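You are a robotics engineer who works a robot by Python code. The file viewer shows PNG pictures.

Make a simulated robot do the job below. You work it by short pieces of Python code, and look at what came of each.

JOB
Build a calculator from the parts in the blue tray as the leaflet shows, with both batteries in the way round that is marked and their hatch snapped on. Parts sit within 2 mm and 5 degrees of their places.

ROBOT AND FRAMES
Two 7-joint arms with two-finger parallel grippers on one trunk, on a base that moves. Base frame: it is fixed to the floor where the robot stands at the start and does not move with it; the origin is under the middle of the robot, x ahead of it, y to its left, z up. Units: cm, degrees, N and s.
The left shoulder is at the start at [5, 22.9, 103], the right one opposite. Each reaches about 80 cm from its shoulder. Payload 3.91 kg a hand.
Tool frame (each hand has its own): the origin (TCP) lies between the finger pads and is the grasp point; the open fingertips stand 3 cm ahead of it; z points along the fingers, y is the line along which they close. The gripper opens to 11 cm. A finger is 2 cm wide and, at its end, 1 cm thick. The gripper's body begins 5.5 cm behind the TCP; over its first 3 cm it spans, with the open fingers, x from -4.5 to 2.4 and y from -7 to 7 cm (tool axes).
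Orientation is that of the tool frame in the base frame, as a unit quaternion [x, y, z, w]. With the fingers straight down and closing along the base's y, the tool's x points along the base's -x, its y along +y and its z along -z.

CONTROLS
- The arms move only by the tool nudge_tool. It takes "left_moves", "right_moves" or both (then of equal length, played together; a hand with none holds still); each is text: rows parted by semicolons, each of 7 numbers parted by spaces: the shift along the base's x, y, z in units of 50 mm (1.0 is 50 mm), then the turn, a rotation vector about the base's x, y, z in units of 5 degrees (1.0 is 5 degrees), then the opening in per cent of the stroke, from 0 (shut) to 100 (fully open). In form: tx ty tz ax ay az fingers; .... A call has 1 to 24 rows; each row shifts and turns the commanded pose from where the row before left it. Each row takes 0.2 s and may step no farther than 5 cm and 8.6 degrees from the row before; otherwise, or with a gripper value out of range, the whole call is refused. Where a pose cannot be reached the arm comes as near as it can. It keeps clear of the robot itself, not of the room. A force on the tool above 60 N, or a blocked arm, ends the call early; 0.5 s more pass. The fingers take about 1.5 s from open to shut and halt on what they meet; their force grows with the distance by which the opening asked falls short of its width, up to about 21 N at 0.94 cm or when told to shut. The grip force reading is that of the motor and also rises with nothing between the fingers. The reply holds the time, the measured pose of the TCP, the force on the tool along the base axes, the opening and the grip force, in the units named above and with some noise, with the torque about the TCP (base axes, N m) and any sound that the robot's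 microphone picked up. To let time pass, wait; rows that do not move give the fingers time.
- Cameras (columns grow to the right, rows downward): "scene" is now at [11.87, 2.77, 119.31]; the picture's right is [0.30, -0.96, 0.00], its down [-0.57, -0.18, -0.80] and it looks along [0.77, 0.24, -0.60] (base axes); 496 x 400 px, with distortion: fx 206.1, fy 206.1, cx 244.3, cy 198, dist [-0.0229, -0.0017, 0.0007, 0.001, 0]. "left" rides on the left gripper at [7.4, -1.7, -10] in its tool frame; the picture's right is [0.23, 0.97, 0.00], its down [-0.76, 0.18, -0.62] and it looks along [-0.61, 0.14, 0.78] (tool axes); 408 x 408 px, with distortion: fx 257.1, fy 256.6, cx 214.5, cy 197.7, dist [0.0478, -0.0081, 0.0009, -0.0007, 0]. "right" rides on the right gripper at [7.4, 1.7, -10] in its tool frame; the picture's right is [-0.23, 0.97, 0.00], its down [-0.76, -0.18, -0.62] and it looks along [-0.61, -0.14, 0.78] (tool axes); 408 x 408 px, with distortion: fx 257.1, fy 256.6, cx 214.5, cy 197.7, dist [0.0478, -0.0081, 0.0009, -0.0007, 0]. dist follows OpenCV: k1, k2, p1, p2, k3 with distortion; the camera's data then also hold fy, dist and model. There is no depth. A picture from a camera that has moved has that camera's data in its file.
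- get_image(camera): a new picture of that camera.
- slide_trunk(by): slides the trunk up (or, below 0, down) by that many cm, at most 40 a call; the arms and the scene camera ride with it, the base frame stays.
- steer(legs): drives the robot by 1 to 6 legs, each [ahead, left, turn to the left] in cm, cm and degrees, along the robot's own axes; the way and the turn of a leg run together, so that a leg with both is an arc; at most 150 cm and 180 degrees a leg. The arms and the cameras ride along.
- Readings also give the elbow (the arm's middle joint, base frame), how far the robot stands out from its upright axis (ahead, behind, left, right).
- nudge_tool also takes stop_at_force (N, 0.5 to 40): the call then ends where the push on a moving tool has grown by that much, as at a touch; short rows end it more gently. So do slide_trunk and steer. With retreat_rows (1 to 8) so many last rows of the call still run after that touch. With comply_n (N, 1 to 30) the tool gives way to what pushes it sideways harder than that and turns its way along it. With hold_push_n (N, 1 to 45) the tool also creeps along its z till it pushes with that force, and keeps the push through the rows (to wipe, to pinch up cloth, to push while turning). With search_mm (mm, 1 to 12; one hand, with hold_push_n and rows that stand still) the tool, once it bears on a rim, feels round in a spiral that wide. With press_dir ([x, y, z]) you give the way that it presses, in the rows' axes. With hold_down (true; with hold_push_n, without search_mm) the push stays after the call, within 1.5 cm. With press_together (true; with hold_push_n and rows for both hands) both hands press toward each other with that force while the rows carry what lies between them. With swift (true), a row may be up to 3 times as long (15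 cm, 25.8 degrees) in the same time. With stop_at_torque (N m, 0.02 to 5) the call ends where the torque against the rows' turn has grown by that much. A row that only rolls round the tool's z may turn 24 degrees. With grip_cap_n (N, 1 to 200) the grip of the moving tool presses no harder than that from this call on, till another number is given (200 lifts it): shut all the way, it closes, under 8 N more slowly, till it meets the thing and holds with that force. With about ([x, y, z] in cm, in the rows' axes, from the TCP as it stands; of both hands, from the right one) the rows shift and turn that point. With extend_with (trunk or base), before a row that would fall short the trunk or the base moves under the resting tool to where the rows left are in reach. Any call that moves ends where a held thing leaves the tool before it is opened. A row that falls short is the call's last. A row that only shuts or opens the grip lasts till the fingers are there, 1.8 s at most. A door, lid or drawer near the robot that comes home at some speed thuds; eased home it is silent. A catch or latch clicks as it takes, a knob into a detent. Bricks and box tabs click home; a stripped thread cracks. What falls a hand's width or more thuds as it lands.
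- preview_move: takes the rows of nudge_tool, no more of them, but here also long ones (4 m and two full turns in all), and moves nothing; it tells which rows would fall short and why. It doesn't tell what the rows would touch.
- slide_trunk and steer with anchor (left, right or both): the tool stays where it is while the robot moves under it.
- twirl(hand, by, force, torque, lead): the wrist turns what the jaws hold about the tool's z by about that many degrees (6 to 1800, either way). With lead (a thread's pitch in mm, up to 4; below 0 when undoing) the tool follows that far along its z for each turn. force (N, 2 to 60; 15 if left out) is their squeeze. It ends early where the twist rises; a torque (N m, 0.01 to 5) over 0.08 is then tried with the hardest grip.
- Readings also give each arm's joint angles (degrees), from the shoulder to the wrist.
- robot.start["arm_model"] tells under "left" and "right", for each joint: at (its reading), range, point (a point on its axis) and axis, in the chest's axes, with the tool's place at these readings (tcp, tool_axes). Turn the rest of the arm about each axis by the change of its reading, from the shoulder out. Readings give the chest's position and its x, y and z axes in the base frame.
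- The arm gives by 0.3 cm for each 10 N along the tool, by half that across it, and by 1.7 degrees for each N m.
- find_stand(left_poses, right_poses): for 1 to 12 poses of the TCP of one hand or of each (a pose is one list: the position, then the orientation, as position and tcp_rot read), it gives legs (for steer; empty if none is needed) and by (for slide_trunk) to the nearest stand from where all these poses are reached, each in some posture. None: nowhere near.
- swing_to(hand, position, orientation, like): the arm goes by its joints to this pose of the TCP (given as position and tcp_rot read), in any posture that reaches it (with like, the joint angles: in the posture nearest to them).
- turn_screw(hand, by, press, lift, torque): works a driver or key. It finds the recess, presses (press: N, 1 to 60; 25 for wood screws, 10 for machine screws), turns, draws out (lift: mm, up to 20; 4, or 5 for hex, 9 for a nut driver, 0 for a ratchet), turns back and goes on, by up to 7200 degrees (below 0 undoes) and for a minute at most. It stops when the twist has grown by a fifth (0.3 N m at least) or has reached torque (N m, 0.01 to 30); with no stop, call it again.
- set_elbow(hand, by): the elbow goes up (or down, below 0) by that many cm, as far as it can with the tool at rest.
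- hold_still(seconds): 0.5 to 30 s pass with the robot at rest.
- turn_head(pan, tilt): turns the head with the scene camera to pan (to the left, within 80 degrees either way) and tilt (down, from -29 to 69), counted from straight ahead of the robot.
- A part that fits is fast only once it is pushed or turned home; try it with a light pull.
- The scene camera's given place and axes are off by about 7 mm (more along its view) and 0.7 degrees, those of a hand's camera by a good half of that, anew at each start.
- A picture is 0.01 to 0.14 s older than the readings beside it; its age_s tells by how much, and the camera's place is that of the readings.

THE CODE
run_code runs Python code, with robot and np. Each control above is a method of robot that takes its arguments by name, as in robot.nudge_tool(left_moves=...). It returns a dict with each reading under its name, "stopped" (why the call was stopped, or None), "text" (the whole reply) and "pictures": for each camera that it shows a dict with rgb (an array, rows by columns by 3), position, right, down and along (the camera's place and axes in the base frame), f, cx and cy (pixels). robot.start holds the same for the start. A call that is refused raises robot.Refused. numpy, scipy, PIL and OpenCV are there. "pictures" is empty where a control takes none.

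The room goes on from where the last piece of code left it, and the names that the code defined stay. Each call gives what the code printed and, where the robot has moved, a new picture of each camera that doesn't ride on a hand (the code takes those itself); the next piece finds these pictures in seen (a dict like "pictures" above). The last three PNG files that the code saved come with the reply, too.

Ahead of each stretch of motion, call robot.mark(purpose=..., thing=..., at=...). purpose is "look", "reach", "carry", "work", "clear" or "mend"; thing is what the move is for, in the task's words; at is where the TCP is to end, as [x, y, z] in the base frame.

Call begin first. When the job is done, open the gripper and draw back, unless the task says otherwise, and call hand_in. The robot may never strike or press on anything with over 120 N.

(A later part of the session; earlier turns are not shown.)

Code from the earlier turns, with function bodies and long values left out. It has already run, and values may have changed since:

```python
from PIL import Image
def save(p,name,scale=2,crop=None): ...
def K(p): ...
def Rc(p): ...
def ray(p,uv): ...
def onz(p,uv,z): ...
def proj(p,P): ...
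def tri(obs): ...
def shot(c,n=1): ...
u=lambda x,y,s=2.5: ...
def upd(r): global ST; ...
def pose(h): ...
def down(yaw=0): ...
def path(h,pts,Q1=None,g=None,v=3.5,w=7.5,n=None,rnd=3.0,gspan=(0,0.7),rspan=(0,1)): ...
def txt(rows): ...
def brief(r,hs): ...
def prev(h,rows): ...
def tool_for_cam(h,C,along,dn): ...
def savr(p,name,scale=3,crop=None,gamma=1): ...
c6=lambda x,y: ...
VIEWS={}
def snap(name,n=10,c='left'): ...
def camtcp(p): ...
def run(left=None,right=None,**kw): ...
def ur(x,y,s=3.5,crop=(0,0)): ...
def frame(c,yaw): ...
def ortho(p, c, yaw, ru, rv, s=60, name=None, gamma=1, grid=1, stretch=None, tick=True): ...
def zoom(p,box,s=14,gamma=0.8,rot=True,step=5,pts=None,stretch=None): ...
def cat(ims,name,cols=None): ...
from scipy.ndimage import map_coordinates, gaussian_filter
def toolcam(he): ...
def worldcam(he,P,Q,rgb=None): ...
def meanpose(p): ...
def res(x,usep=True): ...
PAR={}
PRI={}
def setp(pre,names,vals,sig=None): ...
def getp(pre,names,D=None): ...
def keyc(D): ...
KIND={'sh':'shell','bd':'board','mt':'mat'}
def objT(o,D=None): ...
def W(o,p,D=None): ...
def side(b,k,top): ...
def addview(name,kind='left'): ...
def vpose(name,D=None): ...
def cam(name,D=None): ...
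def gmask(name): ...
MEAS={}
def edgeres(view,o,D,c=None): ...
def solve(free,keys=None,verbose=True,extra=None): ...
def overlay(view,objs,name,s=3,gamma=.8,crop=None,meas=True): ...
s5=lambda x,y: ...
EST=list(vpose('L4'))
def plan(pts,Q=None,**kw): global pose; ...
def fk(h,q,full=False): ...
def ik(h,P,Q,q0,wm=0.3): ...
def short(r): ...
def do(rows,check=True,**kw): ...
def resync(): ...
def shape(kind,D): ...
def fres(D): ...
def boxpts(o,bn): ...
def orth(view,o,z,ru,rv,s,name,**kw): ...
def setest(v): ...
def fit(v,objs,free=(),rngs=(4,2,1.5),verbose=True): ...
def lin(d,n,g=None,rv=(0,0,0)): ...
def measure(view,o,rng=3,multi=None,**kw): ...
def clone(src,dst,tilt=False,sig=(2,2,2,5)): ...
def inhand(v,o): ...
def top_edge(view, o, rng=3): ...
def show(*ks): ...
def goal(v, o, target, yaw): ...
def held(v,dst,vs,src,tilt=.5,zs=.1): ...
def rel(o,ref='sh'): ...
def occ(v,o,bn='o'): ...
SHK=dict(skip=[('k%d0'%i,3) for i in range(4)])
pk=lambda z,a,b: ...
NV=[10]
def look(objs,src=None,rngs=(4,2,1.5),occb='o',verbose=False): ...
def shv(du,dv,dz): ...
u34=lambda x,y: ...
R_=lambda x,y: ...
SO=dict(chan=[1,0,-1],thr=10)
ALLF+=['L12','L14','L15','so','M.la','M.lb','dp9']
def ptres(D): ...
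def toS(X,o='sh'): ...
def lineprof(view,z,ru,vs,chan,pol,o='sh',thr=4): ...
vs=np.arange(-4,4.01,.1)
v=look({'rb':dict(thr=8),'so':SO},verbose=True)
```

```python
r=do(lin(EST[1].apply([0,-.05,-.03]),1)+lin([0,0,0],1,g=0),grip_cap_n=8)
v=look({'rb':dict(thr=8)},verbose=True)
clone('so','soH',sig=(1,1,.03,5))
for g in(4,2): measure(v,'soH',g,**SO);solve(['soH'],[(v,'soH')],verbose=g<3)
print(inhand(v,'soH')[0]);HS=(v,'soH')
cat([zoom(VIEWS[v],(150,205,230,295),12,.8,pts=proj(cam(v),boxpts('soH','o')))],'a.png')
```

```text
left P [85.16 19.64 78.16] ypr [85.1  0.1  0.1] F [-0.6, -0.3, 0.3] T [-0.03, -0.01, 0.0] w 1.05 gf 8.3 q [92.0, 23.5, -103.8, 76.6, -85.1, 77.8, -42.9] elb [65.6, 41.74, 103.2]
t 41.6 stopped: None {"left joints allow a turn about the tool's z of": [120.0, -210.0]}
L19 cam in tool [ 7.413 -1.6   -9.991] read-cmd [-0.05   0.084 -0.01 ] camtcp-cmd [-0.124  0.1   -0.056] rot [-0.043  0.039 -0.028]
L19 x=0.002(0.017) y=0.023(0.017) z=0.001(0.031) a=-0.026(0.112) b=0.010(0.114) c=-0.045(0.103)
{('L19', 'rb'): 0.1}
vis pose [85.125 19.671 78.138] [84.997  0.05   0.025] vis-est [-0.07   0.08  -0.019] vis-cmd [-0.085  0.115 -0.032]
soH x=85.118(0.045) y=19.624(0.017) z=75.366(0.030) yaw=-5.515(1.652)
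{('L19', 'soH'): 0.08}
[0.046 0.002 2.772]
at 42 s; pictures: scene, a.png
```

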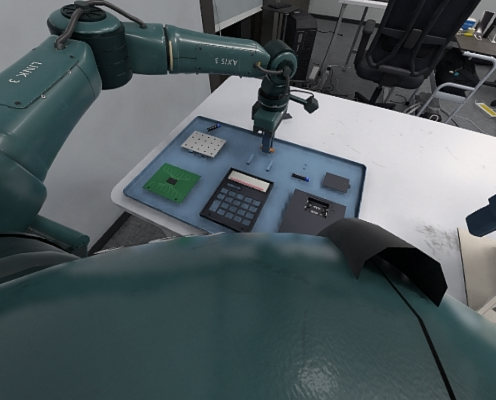

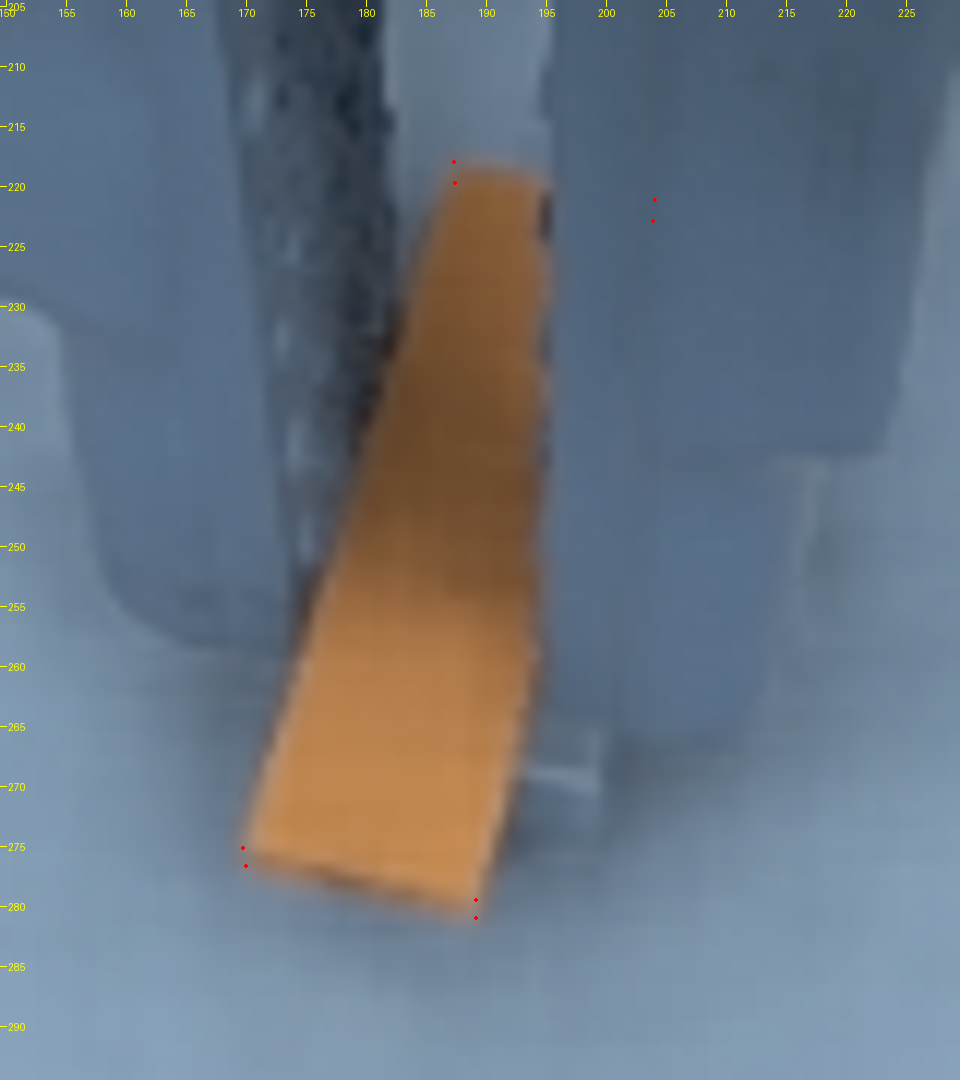

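```python
PAR['soH.yaw']=-5.0
G,Q=goal(*HS,W('sh',[PAR['M.su'],PAR['M.sv'],1.25]),PAR['sh.yaw']);print(G)
robot.mark(purpose="carry",thing="solar cell",at=[float(G[0]),float(G[1]),78.2])
r=do(plan([EST[0]+[0,0,2.4],[G[0],G[1],80.5],G],Q,v=2.2,rnd=1.5,rspan=(.15,.9)))
SK=dict(SHK,only=['k','out'])
v=look({'sh':SK,'rb':dict(thr=8)},HS,verbose=True)
overlay(v,['sh','h'],'b.png',3.4,crop=(0,140,408,408));
ims=[]
for vv in('L4','L5','L14','L3'):
    orth(vv,'sh',0.2,(3.6,6.4),(0,5.6),130,'t.png',stretch=(20,140),grid=.5);ims.append(Image.open('t.png').copy())
cat(ims,'a.png');print(getp('M','su sv'))
import os;os.remove('t.png')
```

```text
[69.982 23.828 78.729]
left P [69.84 23.63 78.46] ypr [85.1  0.   0. ] F [-0.2, 0.9, 0.7] T [-0.01, 0.03, 0.0] w 1.04 gf 8.4 q [96.0, 43.8, -107.3, 118.1, -92.4, 76.4, -21.3] elb [59.59, 50.86, 104.14]
t 44.2 stopped: None {"left joints allow a turn about the tool's z of": [150.0, -190.0]}
L20 cam in tool [ 7.267 -1.853 -9.97 ] read-cmd [-0.226 -0.083 -0.302] camtcp-cmd [-0.074  0.057 -0.365] rot [ 0.047  0.106 -0.045]
L20 x=0.034(0.005) y=0.020(0.005) z=0.084(0.006) a=0.073(0.061) b=-0.132(0.040) c=-0.093(0.020)
{('L20', 'sh'): 0.1, ('L20', 'rb'): 0.1}
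vis pose [69.95  23.72  78.512] [84.995 -0.145 -0.109] vis-est [-0.032 -0.108 -0.217] vis-cmd [-0.116  0.007 -0.25 ]
held in shell frame [4.936 2.726 1.033] [-0.11  -0.134  0.194]
[4.952 2.827]
at 44 s; pictures: scene, b.png, a.png
```

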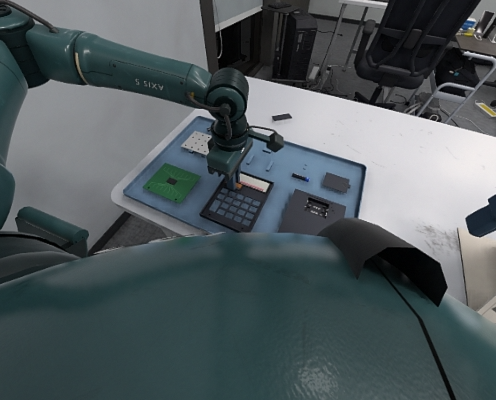

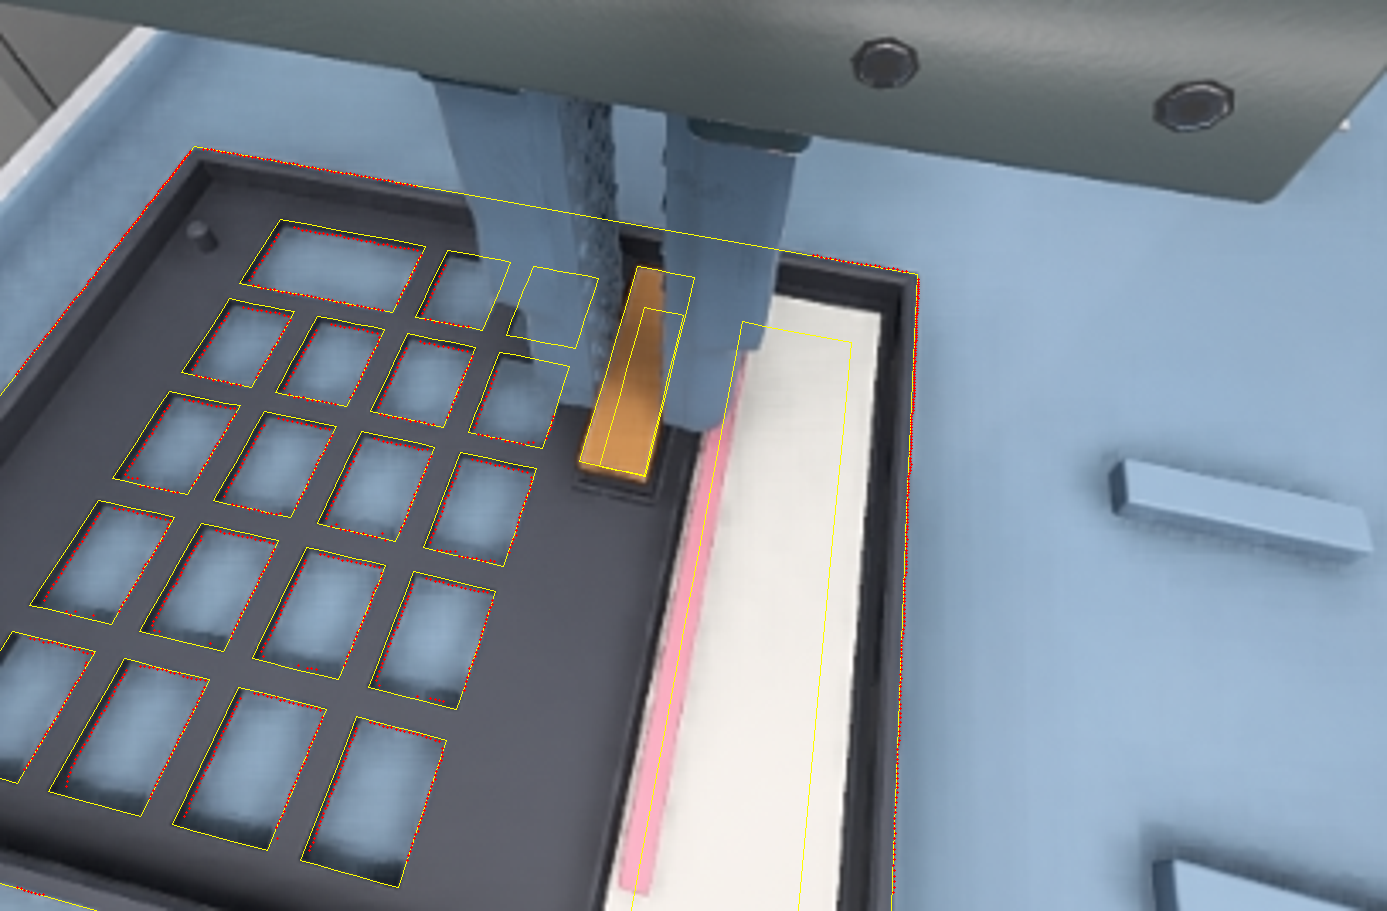

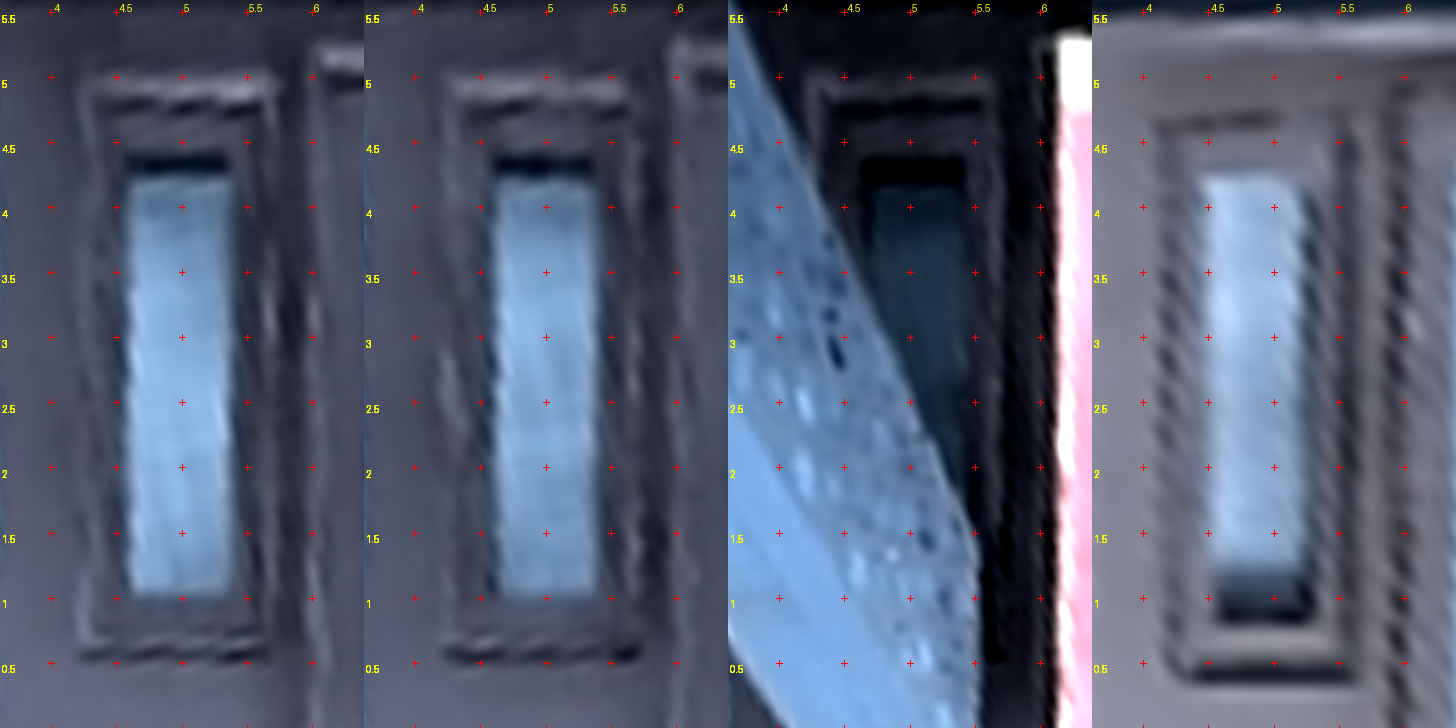

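```python
overlay('L3',['sh','rb','dp'],'a.png',8,crop=(262,255,408,408));
overlay('L3',['bd','mt'],'b.png',6,crop=(115,210,265,408));
```

```text
at 44 s; pictures: a.png, b.png
```

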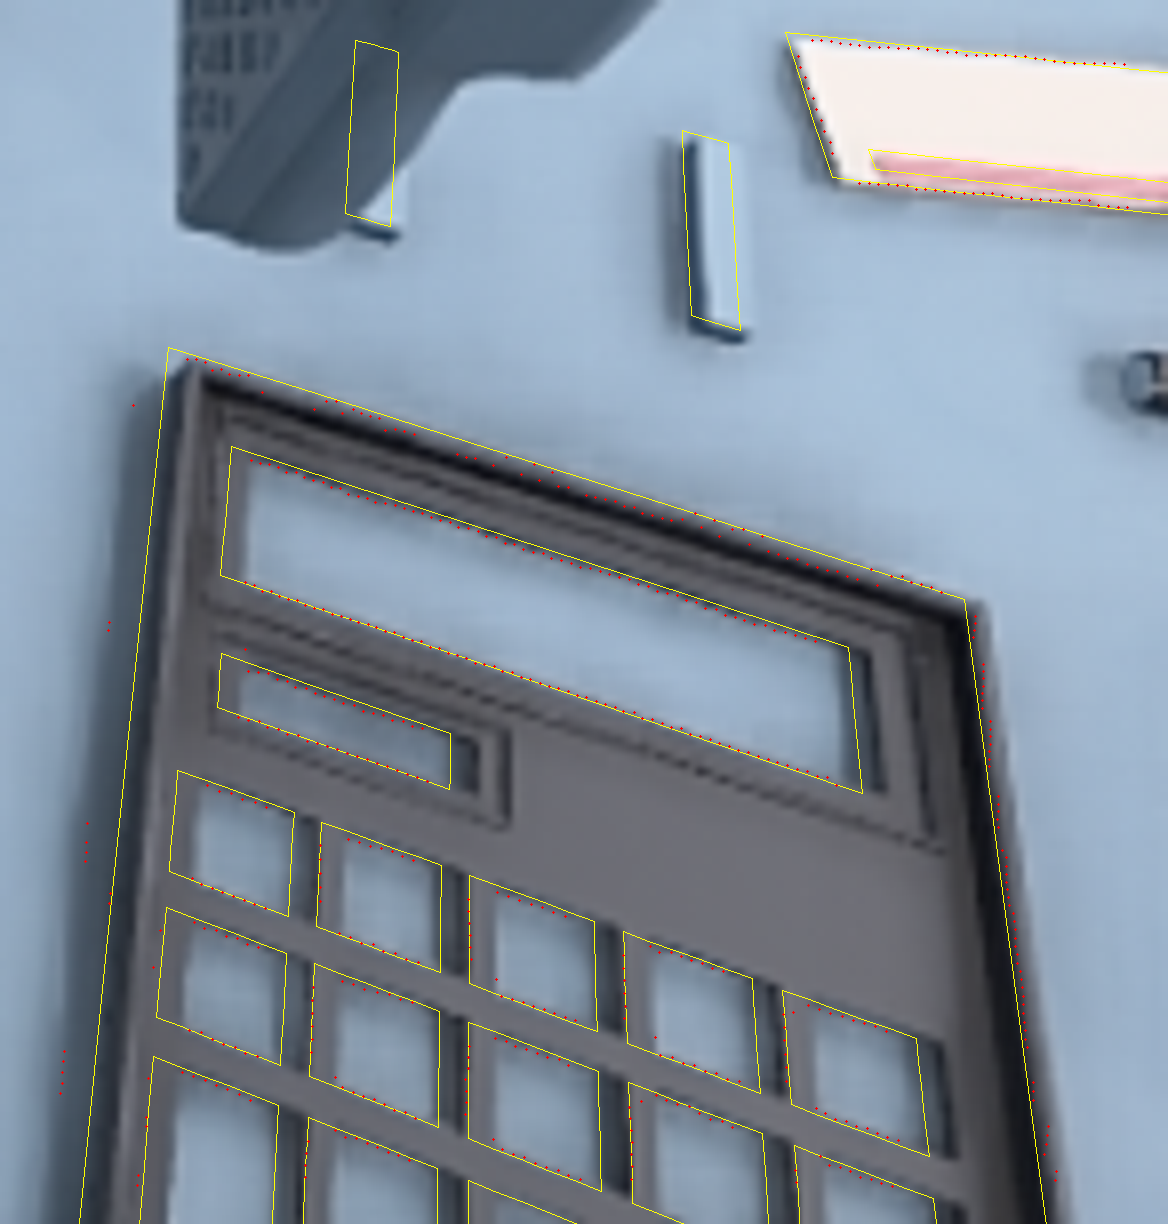

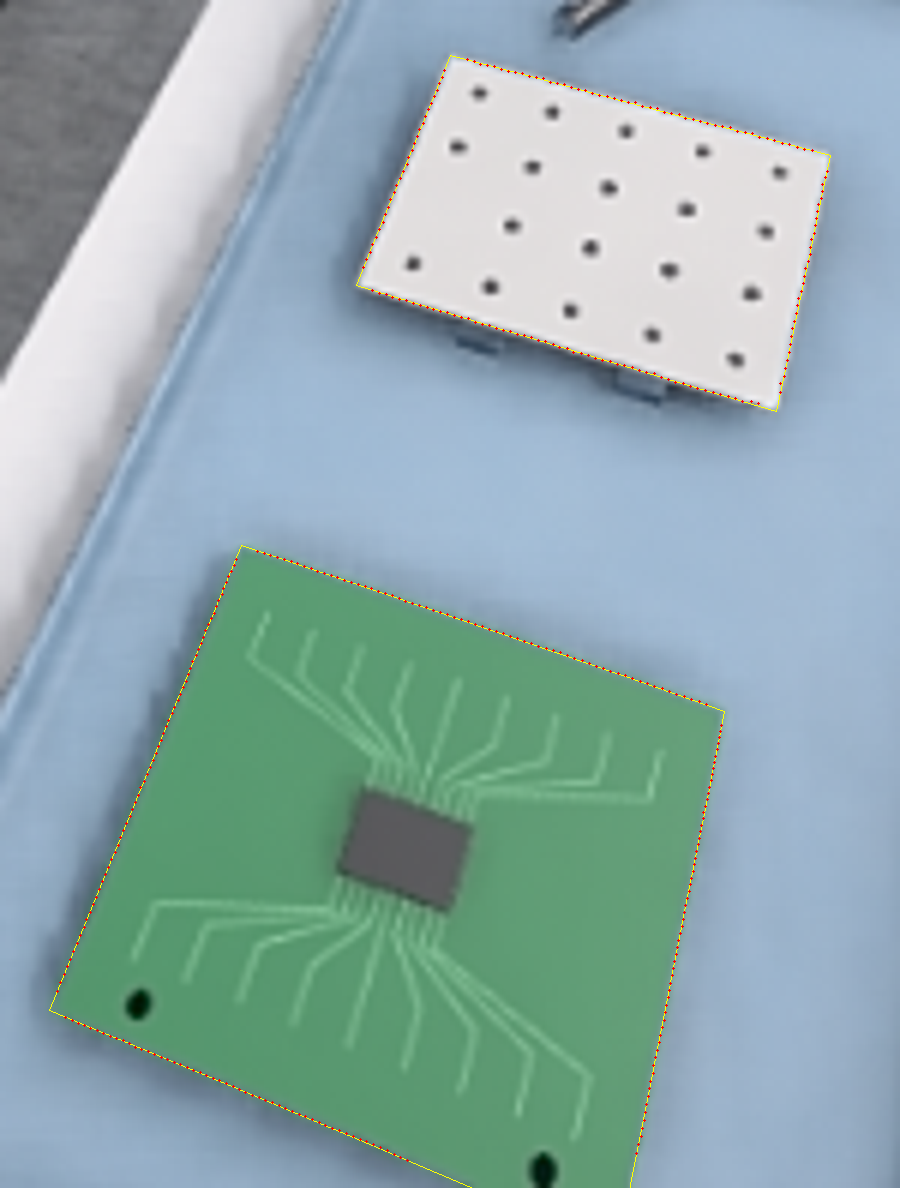

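```python
def shskip(view):
    C=toS(cam(view)['position']);return [(k,3) for k,(u_,v_,e) in keyc(PAR).items() if (v_-.85-C[1])/C[2]<.38]+[('win',3)]+([('sol',3),('out',1)] if C[1]>0 else [])
PAR['L3.y']+=.33
for g in(2,1.5):
    measure('L3','sh',g,skip=shskip('L3'));measure('L3','rb',g,thr=8)
    solve(['L3'],[('L3','sh'),('L3','rb')],verbose=False)
for vv in('L4','L5'): measure(vv,'sh',1.5,skip=shskip(vv))
for vv in('L10','L12','L14','L15','L20'):
    measure(vv,'sh',1.5,only=['k','out'],skip=shskip(vv)+([('out',1)] if vv in('L10','L12') else []))
measure('S3','sh',1.5,only=['win','out','k'],skip=shskip('S3'))
ALLF+=['L18','L20']
solve(ALLF,[k for k in MEAS if k[0] in ALLF],extra=[ptres])
overlay('L3',['sh','rb','dp'],'a.png',6,crop=(262,255,408,408));
overlay('S3',['sh','bd','mt','dp','so'],'c.png',5,crop=(110,100,380,250));
```

```text
he x=0.119(0.048) y=-0.303(0.024) z=-0.646(0.088) a=-0.042(0.062) b=0.478(0.062) c=0.156(0.068)
fing a=0.965(0.008) w0=-0.020(0.033) w1=0.044(0.031) w2=0.027(0.031) d=0.167(0.052) z=2.999(0.040)
sh x=64.848(0.030) y=21.294(0.047) z=74.836(0.084) yaw=-4.807(0.076)
dp x=83.122(0.030) y=10.232(0.049) z=75.050(0.095) yaw=6.993(0.131) pitch=0.208(0.525) roll=-2.512(0.427)
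bd x=65.741(0.042) y=38.261(0.058) z=75.324(0.116) yaw=-4.832(0.216)
mt x=80.716(0.075) y=36.999(0.054) z=75.574(0.134) yaw=-4.808(0.318)
rb x=79.748(0.024) y=20.032(0.045) z=75.052(0.087) yaw=-4.863(0.092)
L3 x=-0.013(0.055) y=0.038(0.054) z=0.017(0.055) a=0.019(0.090) b=0.049(0.095) c=-0.006(0.059)
L4 x=0.086(0.026) y=0.008(0.025) z=0.045(0.024) a=0.019(0.078) b=-0.035(0.067) c=0.061(0.047)
L5 x=0.007(0.026) y=-0.037(0.025) z=0.052(0.024) a=0.024(0.077) b=0.002(0.067) c=-0.009(0.047)
L6 x=-0.042(0.034) y=-0.051(0.037) z=0.005(0.043) a=-0.043(0.106) b=0.061(0.086) c=-0.075(0.061)
L7 x=0.050(0.031) y=-0.026(0.032) z=-0.063(0.040) a=-0.018(0.115) b=-0.012(0.119) c=0.014(0.102)
L8 x=0.006(0.030) y=-0.023(0.032) z=0.018(0.038) a=0.009(0.115) b=-0.002(0.119) c=0.008(0.102)
S3 x=0.658(0.123) y=0.026(0.172) z=-1.164(0.186) a=-0.153(0.187) b=-0.027(0.174) c=-0.022(0.122)
M.pu pu=1.849(0.004)
M.pv pv=2.069(0.004)
M.ka ka=0.690(0.003)
M.kb kb=0.841(0.003)
M.t t=0.223(0.009)
M.wu wu=7.513(0.016)
M.wa wa=1.045(0.006)
M.wb wb=4.588(0.015)
M.su su=4.921(0.012)
M.sv sv=2.806(0.014)
M.sa sa=0.396(0.007)
M.sb sb=1.681(0.013)
M.ou ou=1.975(0.007)
M.oa oa=7.594(0.018)
M.ob ob=5.895(0.013)
M.oh oh=0.768(0.012)
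M.oz oz=-0.431(0.026)
M.da da=1.412(0.007)
M.db db=5.013(0.015)
M.ba ba=4.536(0.018)
M.bb bb=5.536(0.021)
M.ma ma=3.748(0.023)
M.mb mb=5.309(0.024)
M.ra ra=1.781(0.005)
M.rb rb=0.382(0.002)
M.rv rv=2.797(0.006)
L10 x=-0.023(0.023) y=-0.013(0.022) z=-0.055(0.023) a=0.045(0.070) b=0.035(0.059) c=-0.012(0.046)
L12 x=0.036(0.023) y=-0.021(0.022) z=-0.022(0.023) a=0.054(0.069) b=0.074(0.058) c=-0.015(0.046)
L14 x=-0.032(0.023) y=0.073(0.022) z=-0.064(0.023) a=-0.042(0.070) b=-0.023(0.059) c=-0.048(0.046)
L15 x=-0.074(0.030) y=0.089(0.027) z=0.002(0.036) a=-0.038(0.101) b=-0.012(0.089) c=0.091(0.065)
so x=85.217(0.030) y=19.585(0.047) z=75.402(0.091) yaw=-4.800(0.235)
M.la la=0.550(0.005)
M.lb lb=2.005(0.008)
dp9 x=83.105(1.000) y=10.091(1.000) z=74.884(0.200) yaw=6.603(5.000) pitch=0.000(1.000) roll=0.000(2.000)
L16 x=0.008(0.030) y=-0.009(0.027) z=0.010(0.033) a=-0.020(0.108) b=0.018(0.107) c=-0.003(0.086)
L18 x=-0.051(0.030) y=-0.019(0.027) z=-0.010(0.033) a=-0.040(0.107) b=0.006(0.109) c=0.023(0.088)
L20 x=0.031(0.025) y=-0.009(0.024) z=0.086(0.023) a=0.017(0.072) b=-0.106(0.058) c=-0.020(0.045)
{('L3', 'sh'): 0.15, ('L4', 'sh'): 0.1, ('S3', 'sh'): 0.14, ('L5', 'sh'): 0.09, ('L6', 'sh'): 0.08, ('L3', 'dp'): 0.1, ('L5', 'dp'): 0.07, ('L6', 'dp'): 0.1, ('S3', 'dp'): 0.15, ('L3', 'bd'): 0.05, ('L3', 'mt'): 0.09, ('S3', 'bd'): 0.1, ('S3', 'mt'): 0.08, ('L4', 'rb'): 0.09, ('L5', 'rb'): 0.08, ('L7', 'dp'): 0.1, ('L8', 'dp'): 0.09, ('L10', 'sh'): 0.09, ('L10', 'rb'): 0.09, ('L12', 'sh'): 0.09, ('L14', 'sh'): 0.09, ('L15', 'sh'): 0.1, ('L15', 'rb'): 0.1, ('L12', 'rb'): 0.09, ('L14', 'rb'): 0.07, ('L15', 'so'): 0.05, ('S3', 'so'): 0.13, ('L16', 'rb'): 0.09, ('L16', 'so'): 0.04, ('L18', 'rb'): 0.09, ('L18', 'so'): 0.08, ('L20', 'sh'): 0.09, ('L20', 'rb'): 0.06, ('L3', 'rb'): 0.06}
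at 44 s; pictures: a.png, c.png
```

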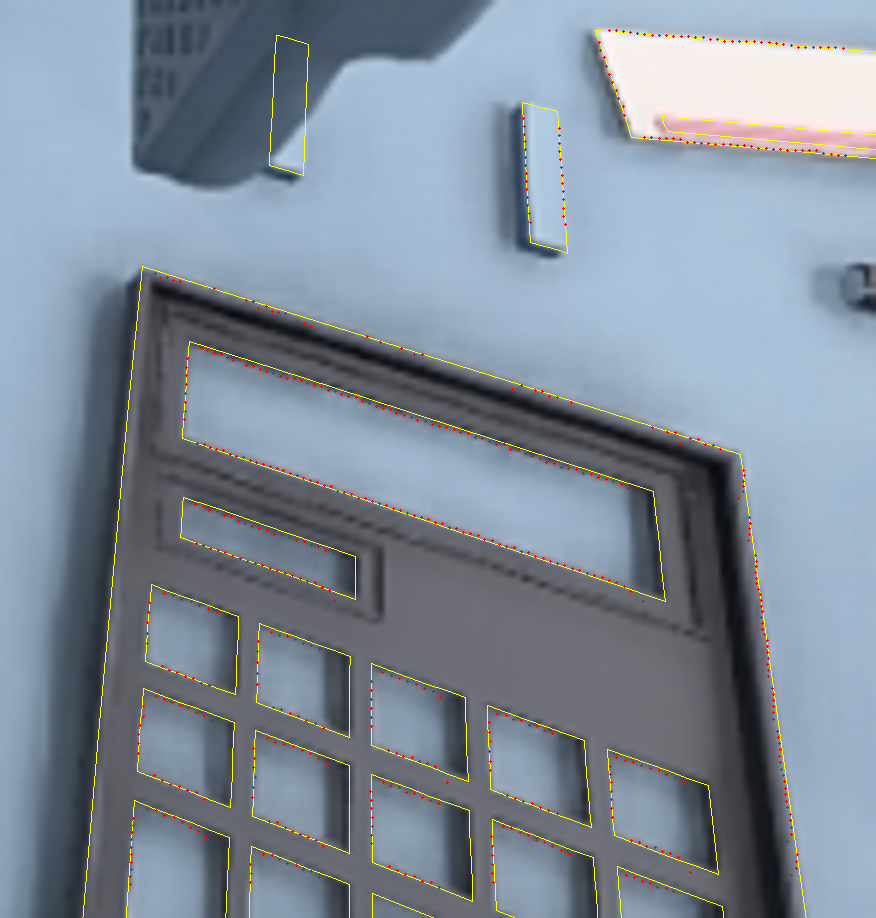

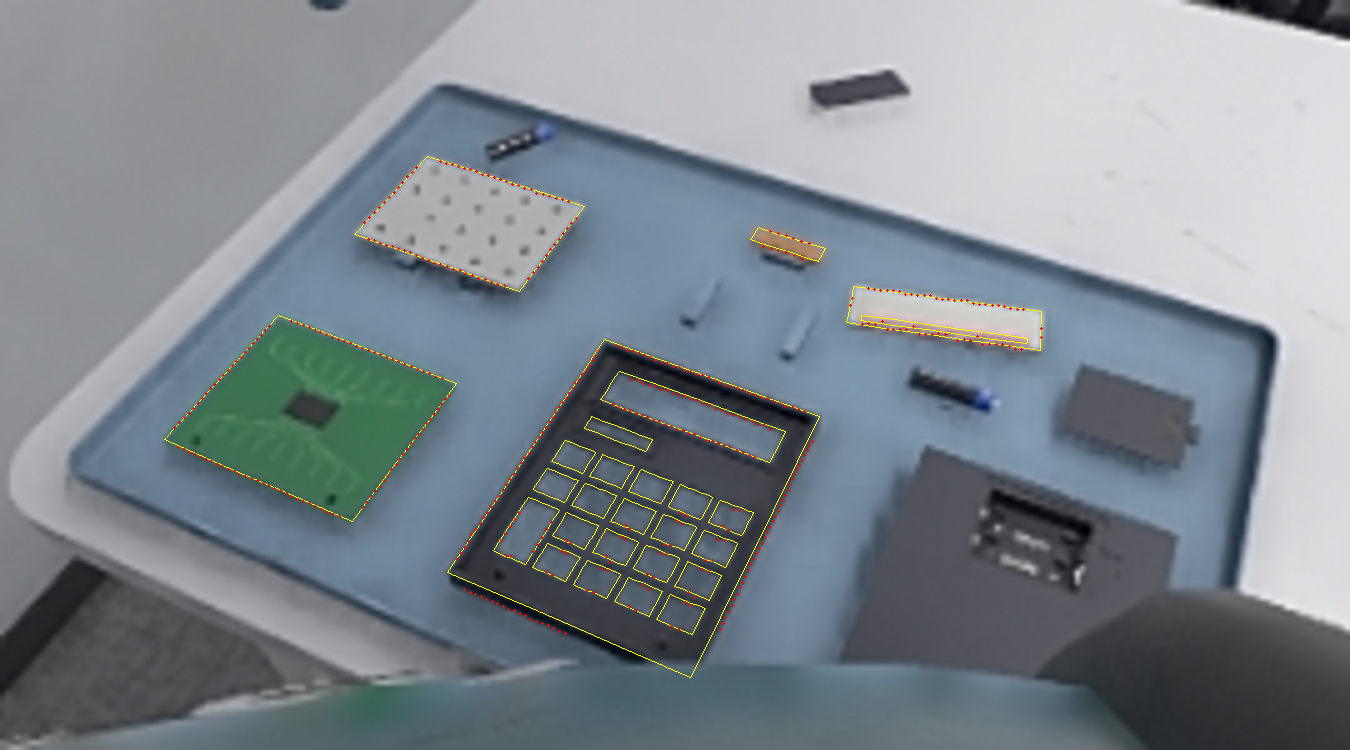

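```python
solve(['L19'],[('L19','rb')],verbose=False);PRI['soH.z']=(PAR['so.z'],.02);PRI['soH.yaw']=((vpose('L19')[1]*down().inv()).as_euler('ZYX',degrees=True)[0]-90,.2)
solve(['soH'],[('L19','soH')]);print(inhand(*HS)[0])
held('L20','h',*HS);setest('L20');d,e=rel('h');print(d,e)
r=do(lin(shv(PAR['M.su']-d[0],PAR['M.sv']-d[1],0),1)+lin([0,0,-.36],5),stop_at_force=2)
def SKf(): return dict(only=['k','out'],skip=shskip('L%d'%NV[0]))
v=look({'sh':SKf(),'rb':dict(thr=8)},HS,verbose=True)
sp=lambda z,a,b:W('sh',[[PAR['M.su']+i*a,PAR['M.sv']+j*b,z] for i in(-1,1) for j in(-1,1)])
cat([zoom(VIEWS[v],(150,205,230,295),12,.7,pts=proj(cam(v),np.r_[boxpts('h','o'),sp(.14,.7,2.14)]))],'a.png')
```

```text
soH x=85.072(0.010) y=19.609(0.013) z=75.402(0.020) yaw=-4.999(0.199)
{('L19', 'soH'): 0.1}
[0.065 0.007 2.732]
[4.877 2.754 0.947] [-0.132 -0.115  0.141]
left P [70.08 23.7  78.4 ] ypr [85.1  0.1 -0.1] F [-0.7, -0.3, 1.3] T [0.02, -0.02, 0.01] w 1.04 gf 7.7 q [95.9, 43.9, -107.3, 117.8, -92.4, 76.4, -21.6] elb [59.9, 51.09, 104.55]
t 45.5 stopped: None {"left joints allow a turn about the tool's z of": [150.0, -190.0]}
L21 cam in tool [  7.402  -1.748 -10.097] read-cmd [-0.035 -0.06  -0.002] camtcp-cmd [-0.012 -0.027  0.078] rot [ 0.068  0.098 -0.038]
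L21 x=-0.009(0.004) y=0.043(0.005) z=0.019(0.005) a=0.007(0.060) b=-0.088(0.039) c=-0.050(0.020)
{('L21', 'sh'): 0.1, ('L21', 'rb'): 0.1}
vis pose [70.083 23.76  78.459] [85.04  -0.048 -0.116] vis-est [0.087 0.022 0.304] vis-cmd [-0.032 -0.     0.057]
held in shell frame [5.008 2.833 0.89 ] [-0.159 -0.143  0.101]
at 46 s; pictures: scene, a.png
```

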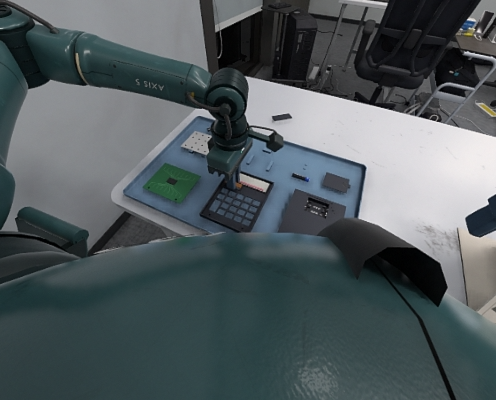

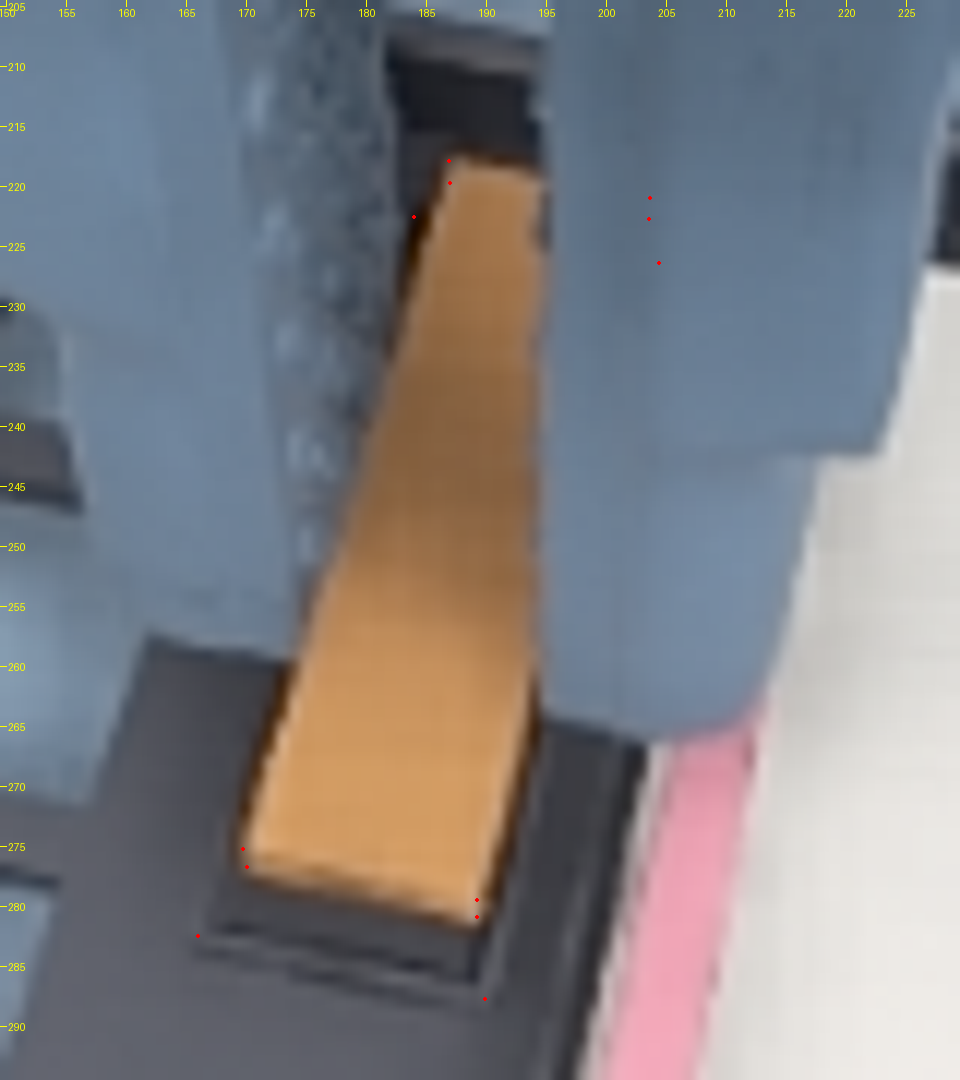

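```python
r=do(lin(shv(-.08,-.04,0),1)+lin([0,0,-.24],4)+lin([0,0,0],1),stop_at_force=2)
v=look({'sh':SKf(),'rb':dict(thr=8)},HS)
```

```text
left P [70.14 23.65 78.39] ypr [85.1 -0.1 -0.1] F [0.5, -0.7, 0.6] T [0.01, -0.01, -0.04] w 1.04 gf 8.1 q [95.9, 43.8, -107.2, 117.9, -92.5, 76.4, -21.4] elb [59.87, 50.81, 104.67]
t 46.7 stopped: stopped in row 4 (left hand): the force on the tool changed by as much as was asked; the commanded pose now lies on the row's line, as far along as the tool got {"left joints allow a turn about the tool's z of": [150.0, -190.0], 'stopped in row 4 (left hand)': "the force on the tool changed by as much as was asked; the commanded pose now lies on the row's line, as far along as the tool got"}
L22 cam in tool [  7.385  -1.617 -10.059] read-cmd [0. 0. 0.] camtcp-cmd [-0.084  0.039  0.021] rot [ 0.089  0.05  -0.045]
vis pose [70.019 23.701 78.456] [84.908 -0.19  -0.091] vis-est [-0.121  0.051  0.066] vis-cmd [-0.121  0.051  0.066]
held in shell frame [4.948 2.776 0.888] [-0.292 -0.118  0.243]
at 47 s; pictures: scene
```

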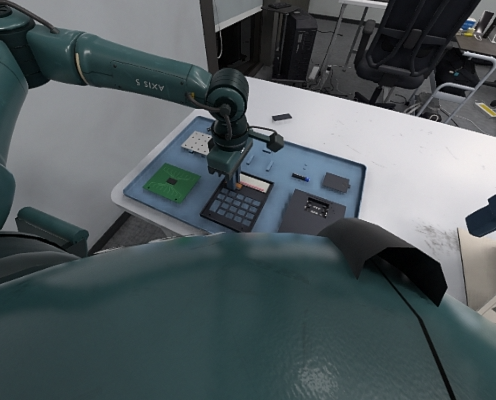

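```python
robot.mark(purpose="clear",thing="solar cell",at=[float(x) for x in EST[0]])
r=do(lin([0,0,0],2,g=16))
v=look({'sh':SKf(),'rb':dict(thr=8)},HS)
KIND['soI']='solar';setp('soI','x y z yaw pitch roll',list(W('sh',[PAR['M.su'],PAR['M.sv'],.25]))+[PAR['sh.yaw'],0,0],[1,1,.3,5,3,3])
VIEWS[v]['occ']=[]
cat([zoom(VIEWS[v],(150,205,230,295),12,.7,pts=proj(cam(v),np.r_[boxpts('soI','o'),sp(.14,.7,2.14)]))],'a.png')
for g in(4,3,2): measure(v,'soI',g,**SO);solve(['soI'],[(v,'soI')],verbose=g<3)
print(rel('soI'))
```

```text
left P [70.13 23.66 78.4 ] ypr [85.1  0.1 -0.1] F [0.5, 0.3, 0.5] T [-0.01, 0.02, 0.01] w 1.75 gf 0.0 q [95.9, 43.8, -107.2, 117.9, -92.5, 76.4, -21.4] elb [59.87, 50.81, 104.67]
t 47.5 stopped: None {'left_mean force': [0.3, 0.06, 0.44], 'right_mean force': [-0.18, -0.03, -0.08], "left joints allow a turn about the tool's z of": [150.0, -190.0]}
L23 cam in tool [  7.412  -1.628 -10.028] read-cmd [-0.01  0.01  0.01] camtcp-cmd [-0.087  0.048  0.021] rot [ 0.082  0.063 -0.041]
vis pose [70.072 23.718 78.426] [84.937 -0.097  0.066] vis-est [ 0.053  0.017 -0.029] vis-cmd [-0.068  0.068  0.036]
held in shell frame [4.992 2.792 0.858] [-0.262  0.04   0.151]
soI x=70.262(0.019) y=23.587(0.076) z=75.252(0.154) yaw=-3.859(0.405) pitch=0.322(2.703) roll=-1.501(1.359)
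{('L23', 'soI'): 0.1}
(array([5.202, 2.738, 0.416]), array([ 0.949,  0.322, -1.501]))
at 48 s; pictures: scene, a.png
```

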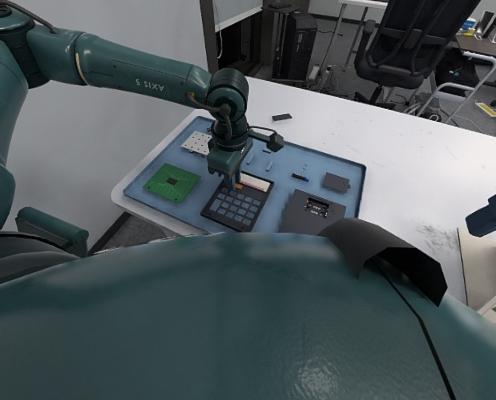

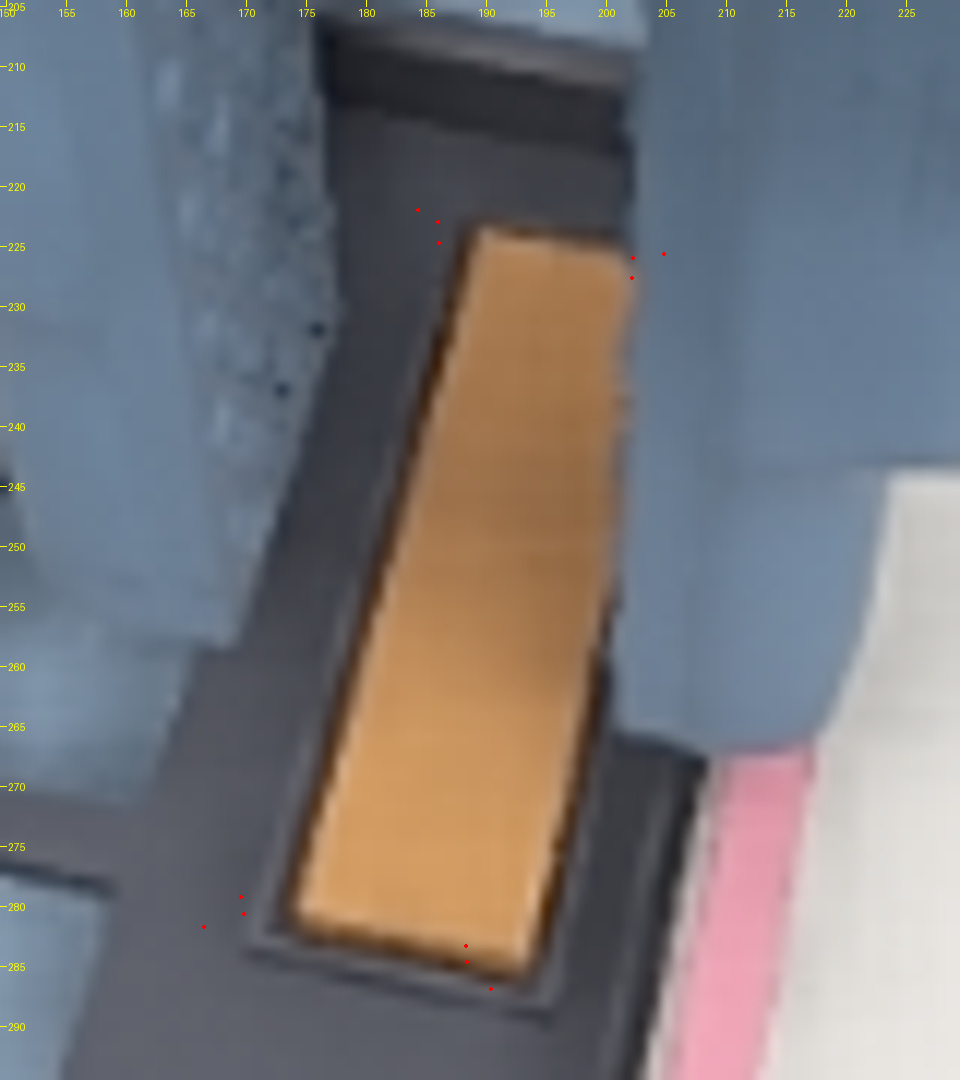

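```python
NS=[0]
def newshell(keep=()):
    old='sh%d'%NS[0];NS[0]+=1;clone('sh',old);ALLF.append(old)
    for k in [k for k in MEAS if k[1]=='sh']:
        m=MEAS.pop(k)
        if k[0] not in keep: MEAS[(k[0],old)]=m
newshell(keep=[v])
solve([v],[(v,'rb')])
PAR['sh.x']+=.27;PAR['sh.y']-=.03
for g in(3,2,1.5): measure(v,'sh',g,**SKf());solve(['sh.x','sh.y','sh.yaw',v],[(v,'sh'),(v,'rb')],verbose=g<2)
setp('soI','x y z yaw pitch roll',list(W('sh',[PAR['M.su'],PAR['M.sv'],.25]))+[PAR['sh.yaw'],0,0],[1,1,.3,5,3,3])
cat([zoom(VIEWS[v],(150,205,230,295),12,.7,pts=proj(cam(v),np.r_[boxpts('soI','o'),sp(.14,.7,2.14)]))],'a.png')
for g in(3,2): measure(v,'soI',g,**SO);solve(['soI'],[(v,'soI')],verbose=g<3)
print(rel('soI'))
setp('dpI','x y z yaw pitch roll',list(W('sh',[PAR['M.wu'],0,.38]))+[PAR['sh.yaw'],0,0],[1,1,.3,5,3,3])
overlay(v,['sh','dpI','rb'],'b.png',3.4,crop=(0,140,408,408));
```

```text
L23 x=-0.067(0.016) y=0.005(0.017) z=0.046(0.031) a=0.017(0.115) b=-0.007(0.109) c=0.007(0.083)
{('L23', 'rb'): 0.09}
sh.x x=65.068(0.011)
sh.y y=21.228(0.021)
sh.yaw yaw=-4.791(0.093)
L23 x=-0.069(0.013) y=0.003(0.016) z=0.045(0.008) a=0.042(0.070) b=-0.028(0.049) c=0.013(0.082)
{('L23', 'sh'): 0.1, ('L23', 'rb'): 0.08}
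soI x=70.220(0.019) y=23.550(0.076) z=75.273(0.155) yaw=-3.768(0.405) pitch=0.327(2.706) roll=-1.477(1.366)
{('L23', 'soI'): 0.09}
(array([4.94 , 2.744, 0.438]), array([ 1.023,  0.327, -1.477]))
at 48 s; pictures: a.png, b.png
```

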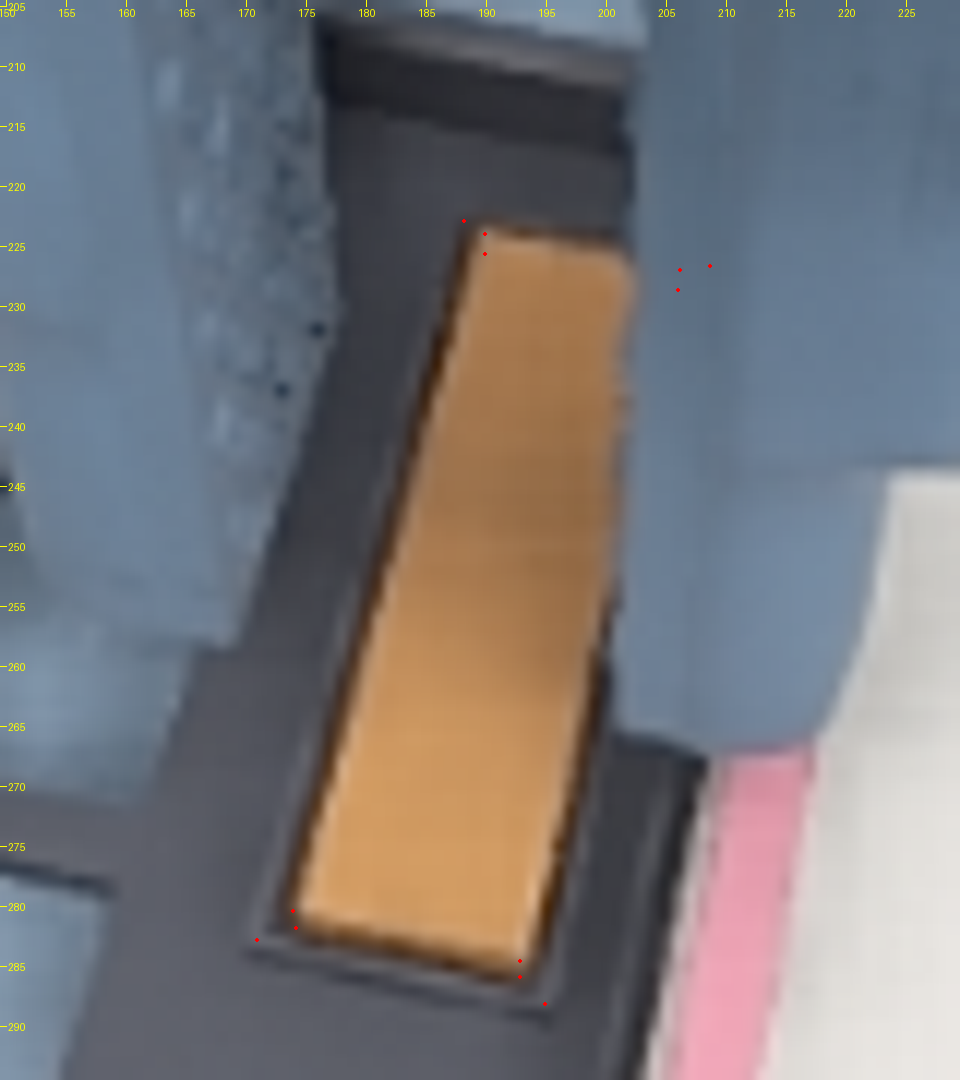

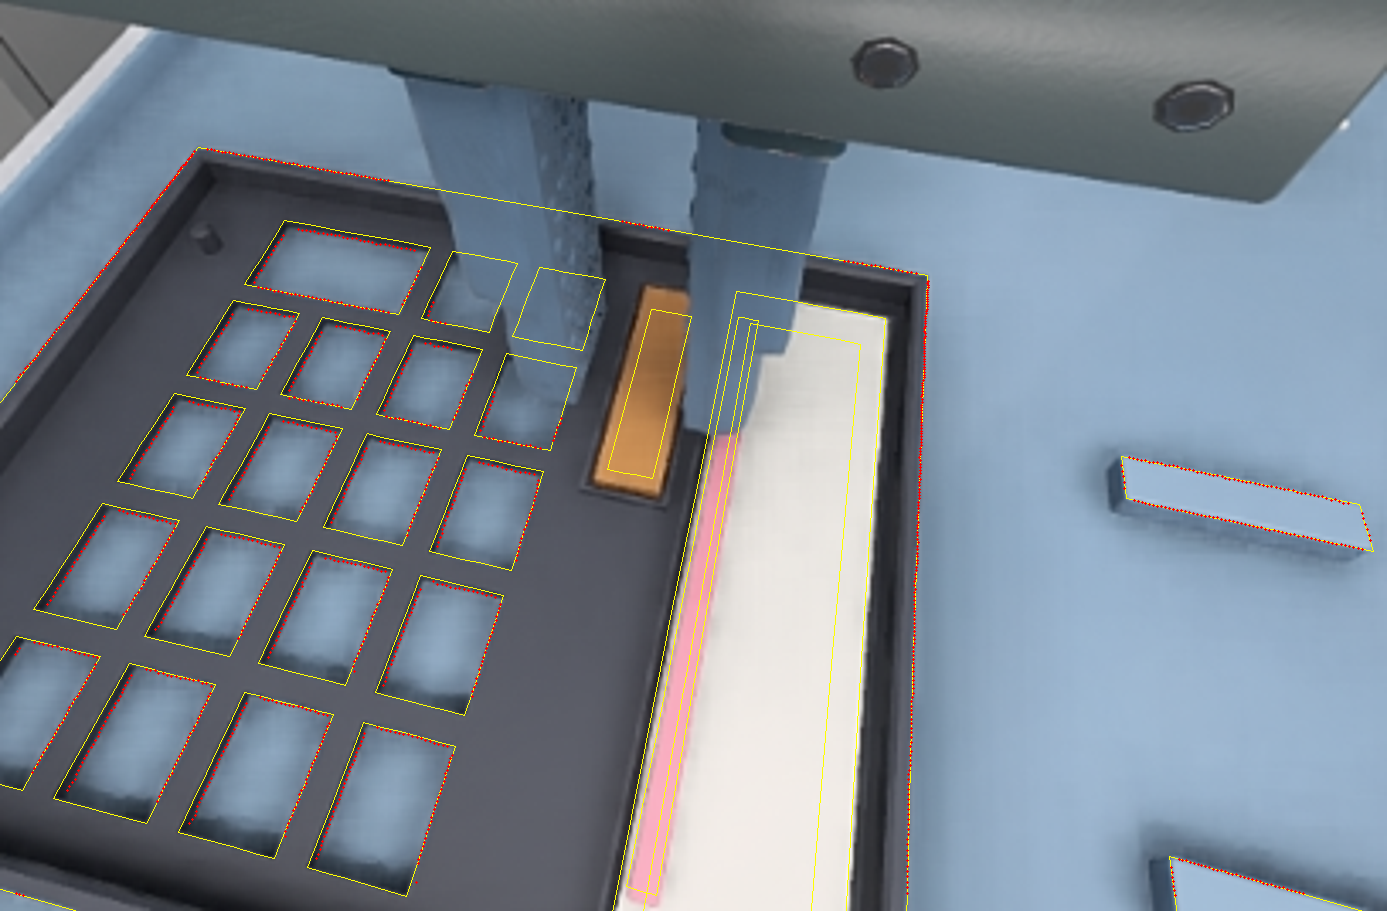

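```python
setest(v);ALLF+=[v]
still=lambda rows,n=2: rows+[[0]*6+[rows[-1][6]]]*n
G=W('mt',[0,-.65,0]);G[2]=80.3
robot.mark(purpose="reach",thing="key mat",at=[float(G[0]),float(G[1]),78.3])
r=do(still(plan([EST[0]+[0,0,3.5],[G[0],G[1],82],G],down(90+PAR['mt.yaw']),g=82,v=2.8,rnd=1.5,gspan=(.2,.85)),1))
MT=dict(chan=[1,0,0],thr=10)
v=look({'mt':MT},verbose=True)
overlay(v,['mt','bd'],'b.png',3.4,crop=(0,140,408,408));
```

```text
left P [80.69 36.42 80.34] ypr [84.8  0.2 -0.1] F [1.0, -0.7, 0.1] T [0.02, 0.03, -0.01] w 8.98 gf 0.1 q [96.5, 52.0, -105.3, 93.5, -86.4, 79.3, -54.7] elb [56.91, 54.14, 104.8]
t 49.9 stopped: None {"left joints allow a turn about the tool's z of": [110.0, -220.0]}
L24 cam in tool [  7.408  -1.609 -10.127] read-cmd [-0.089  0.1    0.1  ] camtcp-cmd [-0.202  0.101  0.179] rot [-0.222 -0.063 -0.228]
L24 x=-0.004(0.014) y=0.009(0.012) z=-0.024(0.022) a=-0.021(0.108) b=0.002(0.115) c=0.020(0.086)
{('L24', 'mt'): 0.1}
vis pose [80.63  36.43  80.356] [84.911  0.249 -0.09 ] vis-est [-0.031  0.078  0.056] vis-cmd [-0.149  0.11   0.116]
at 50 s; pictures: scene, b.png
```

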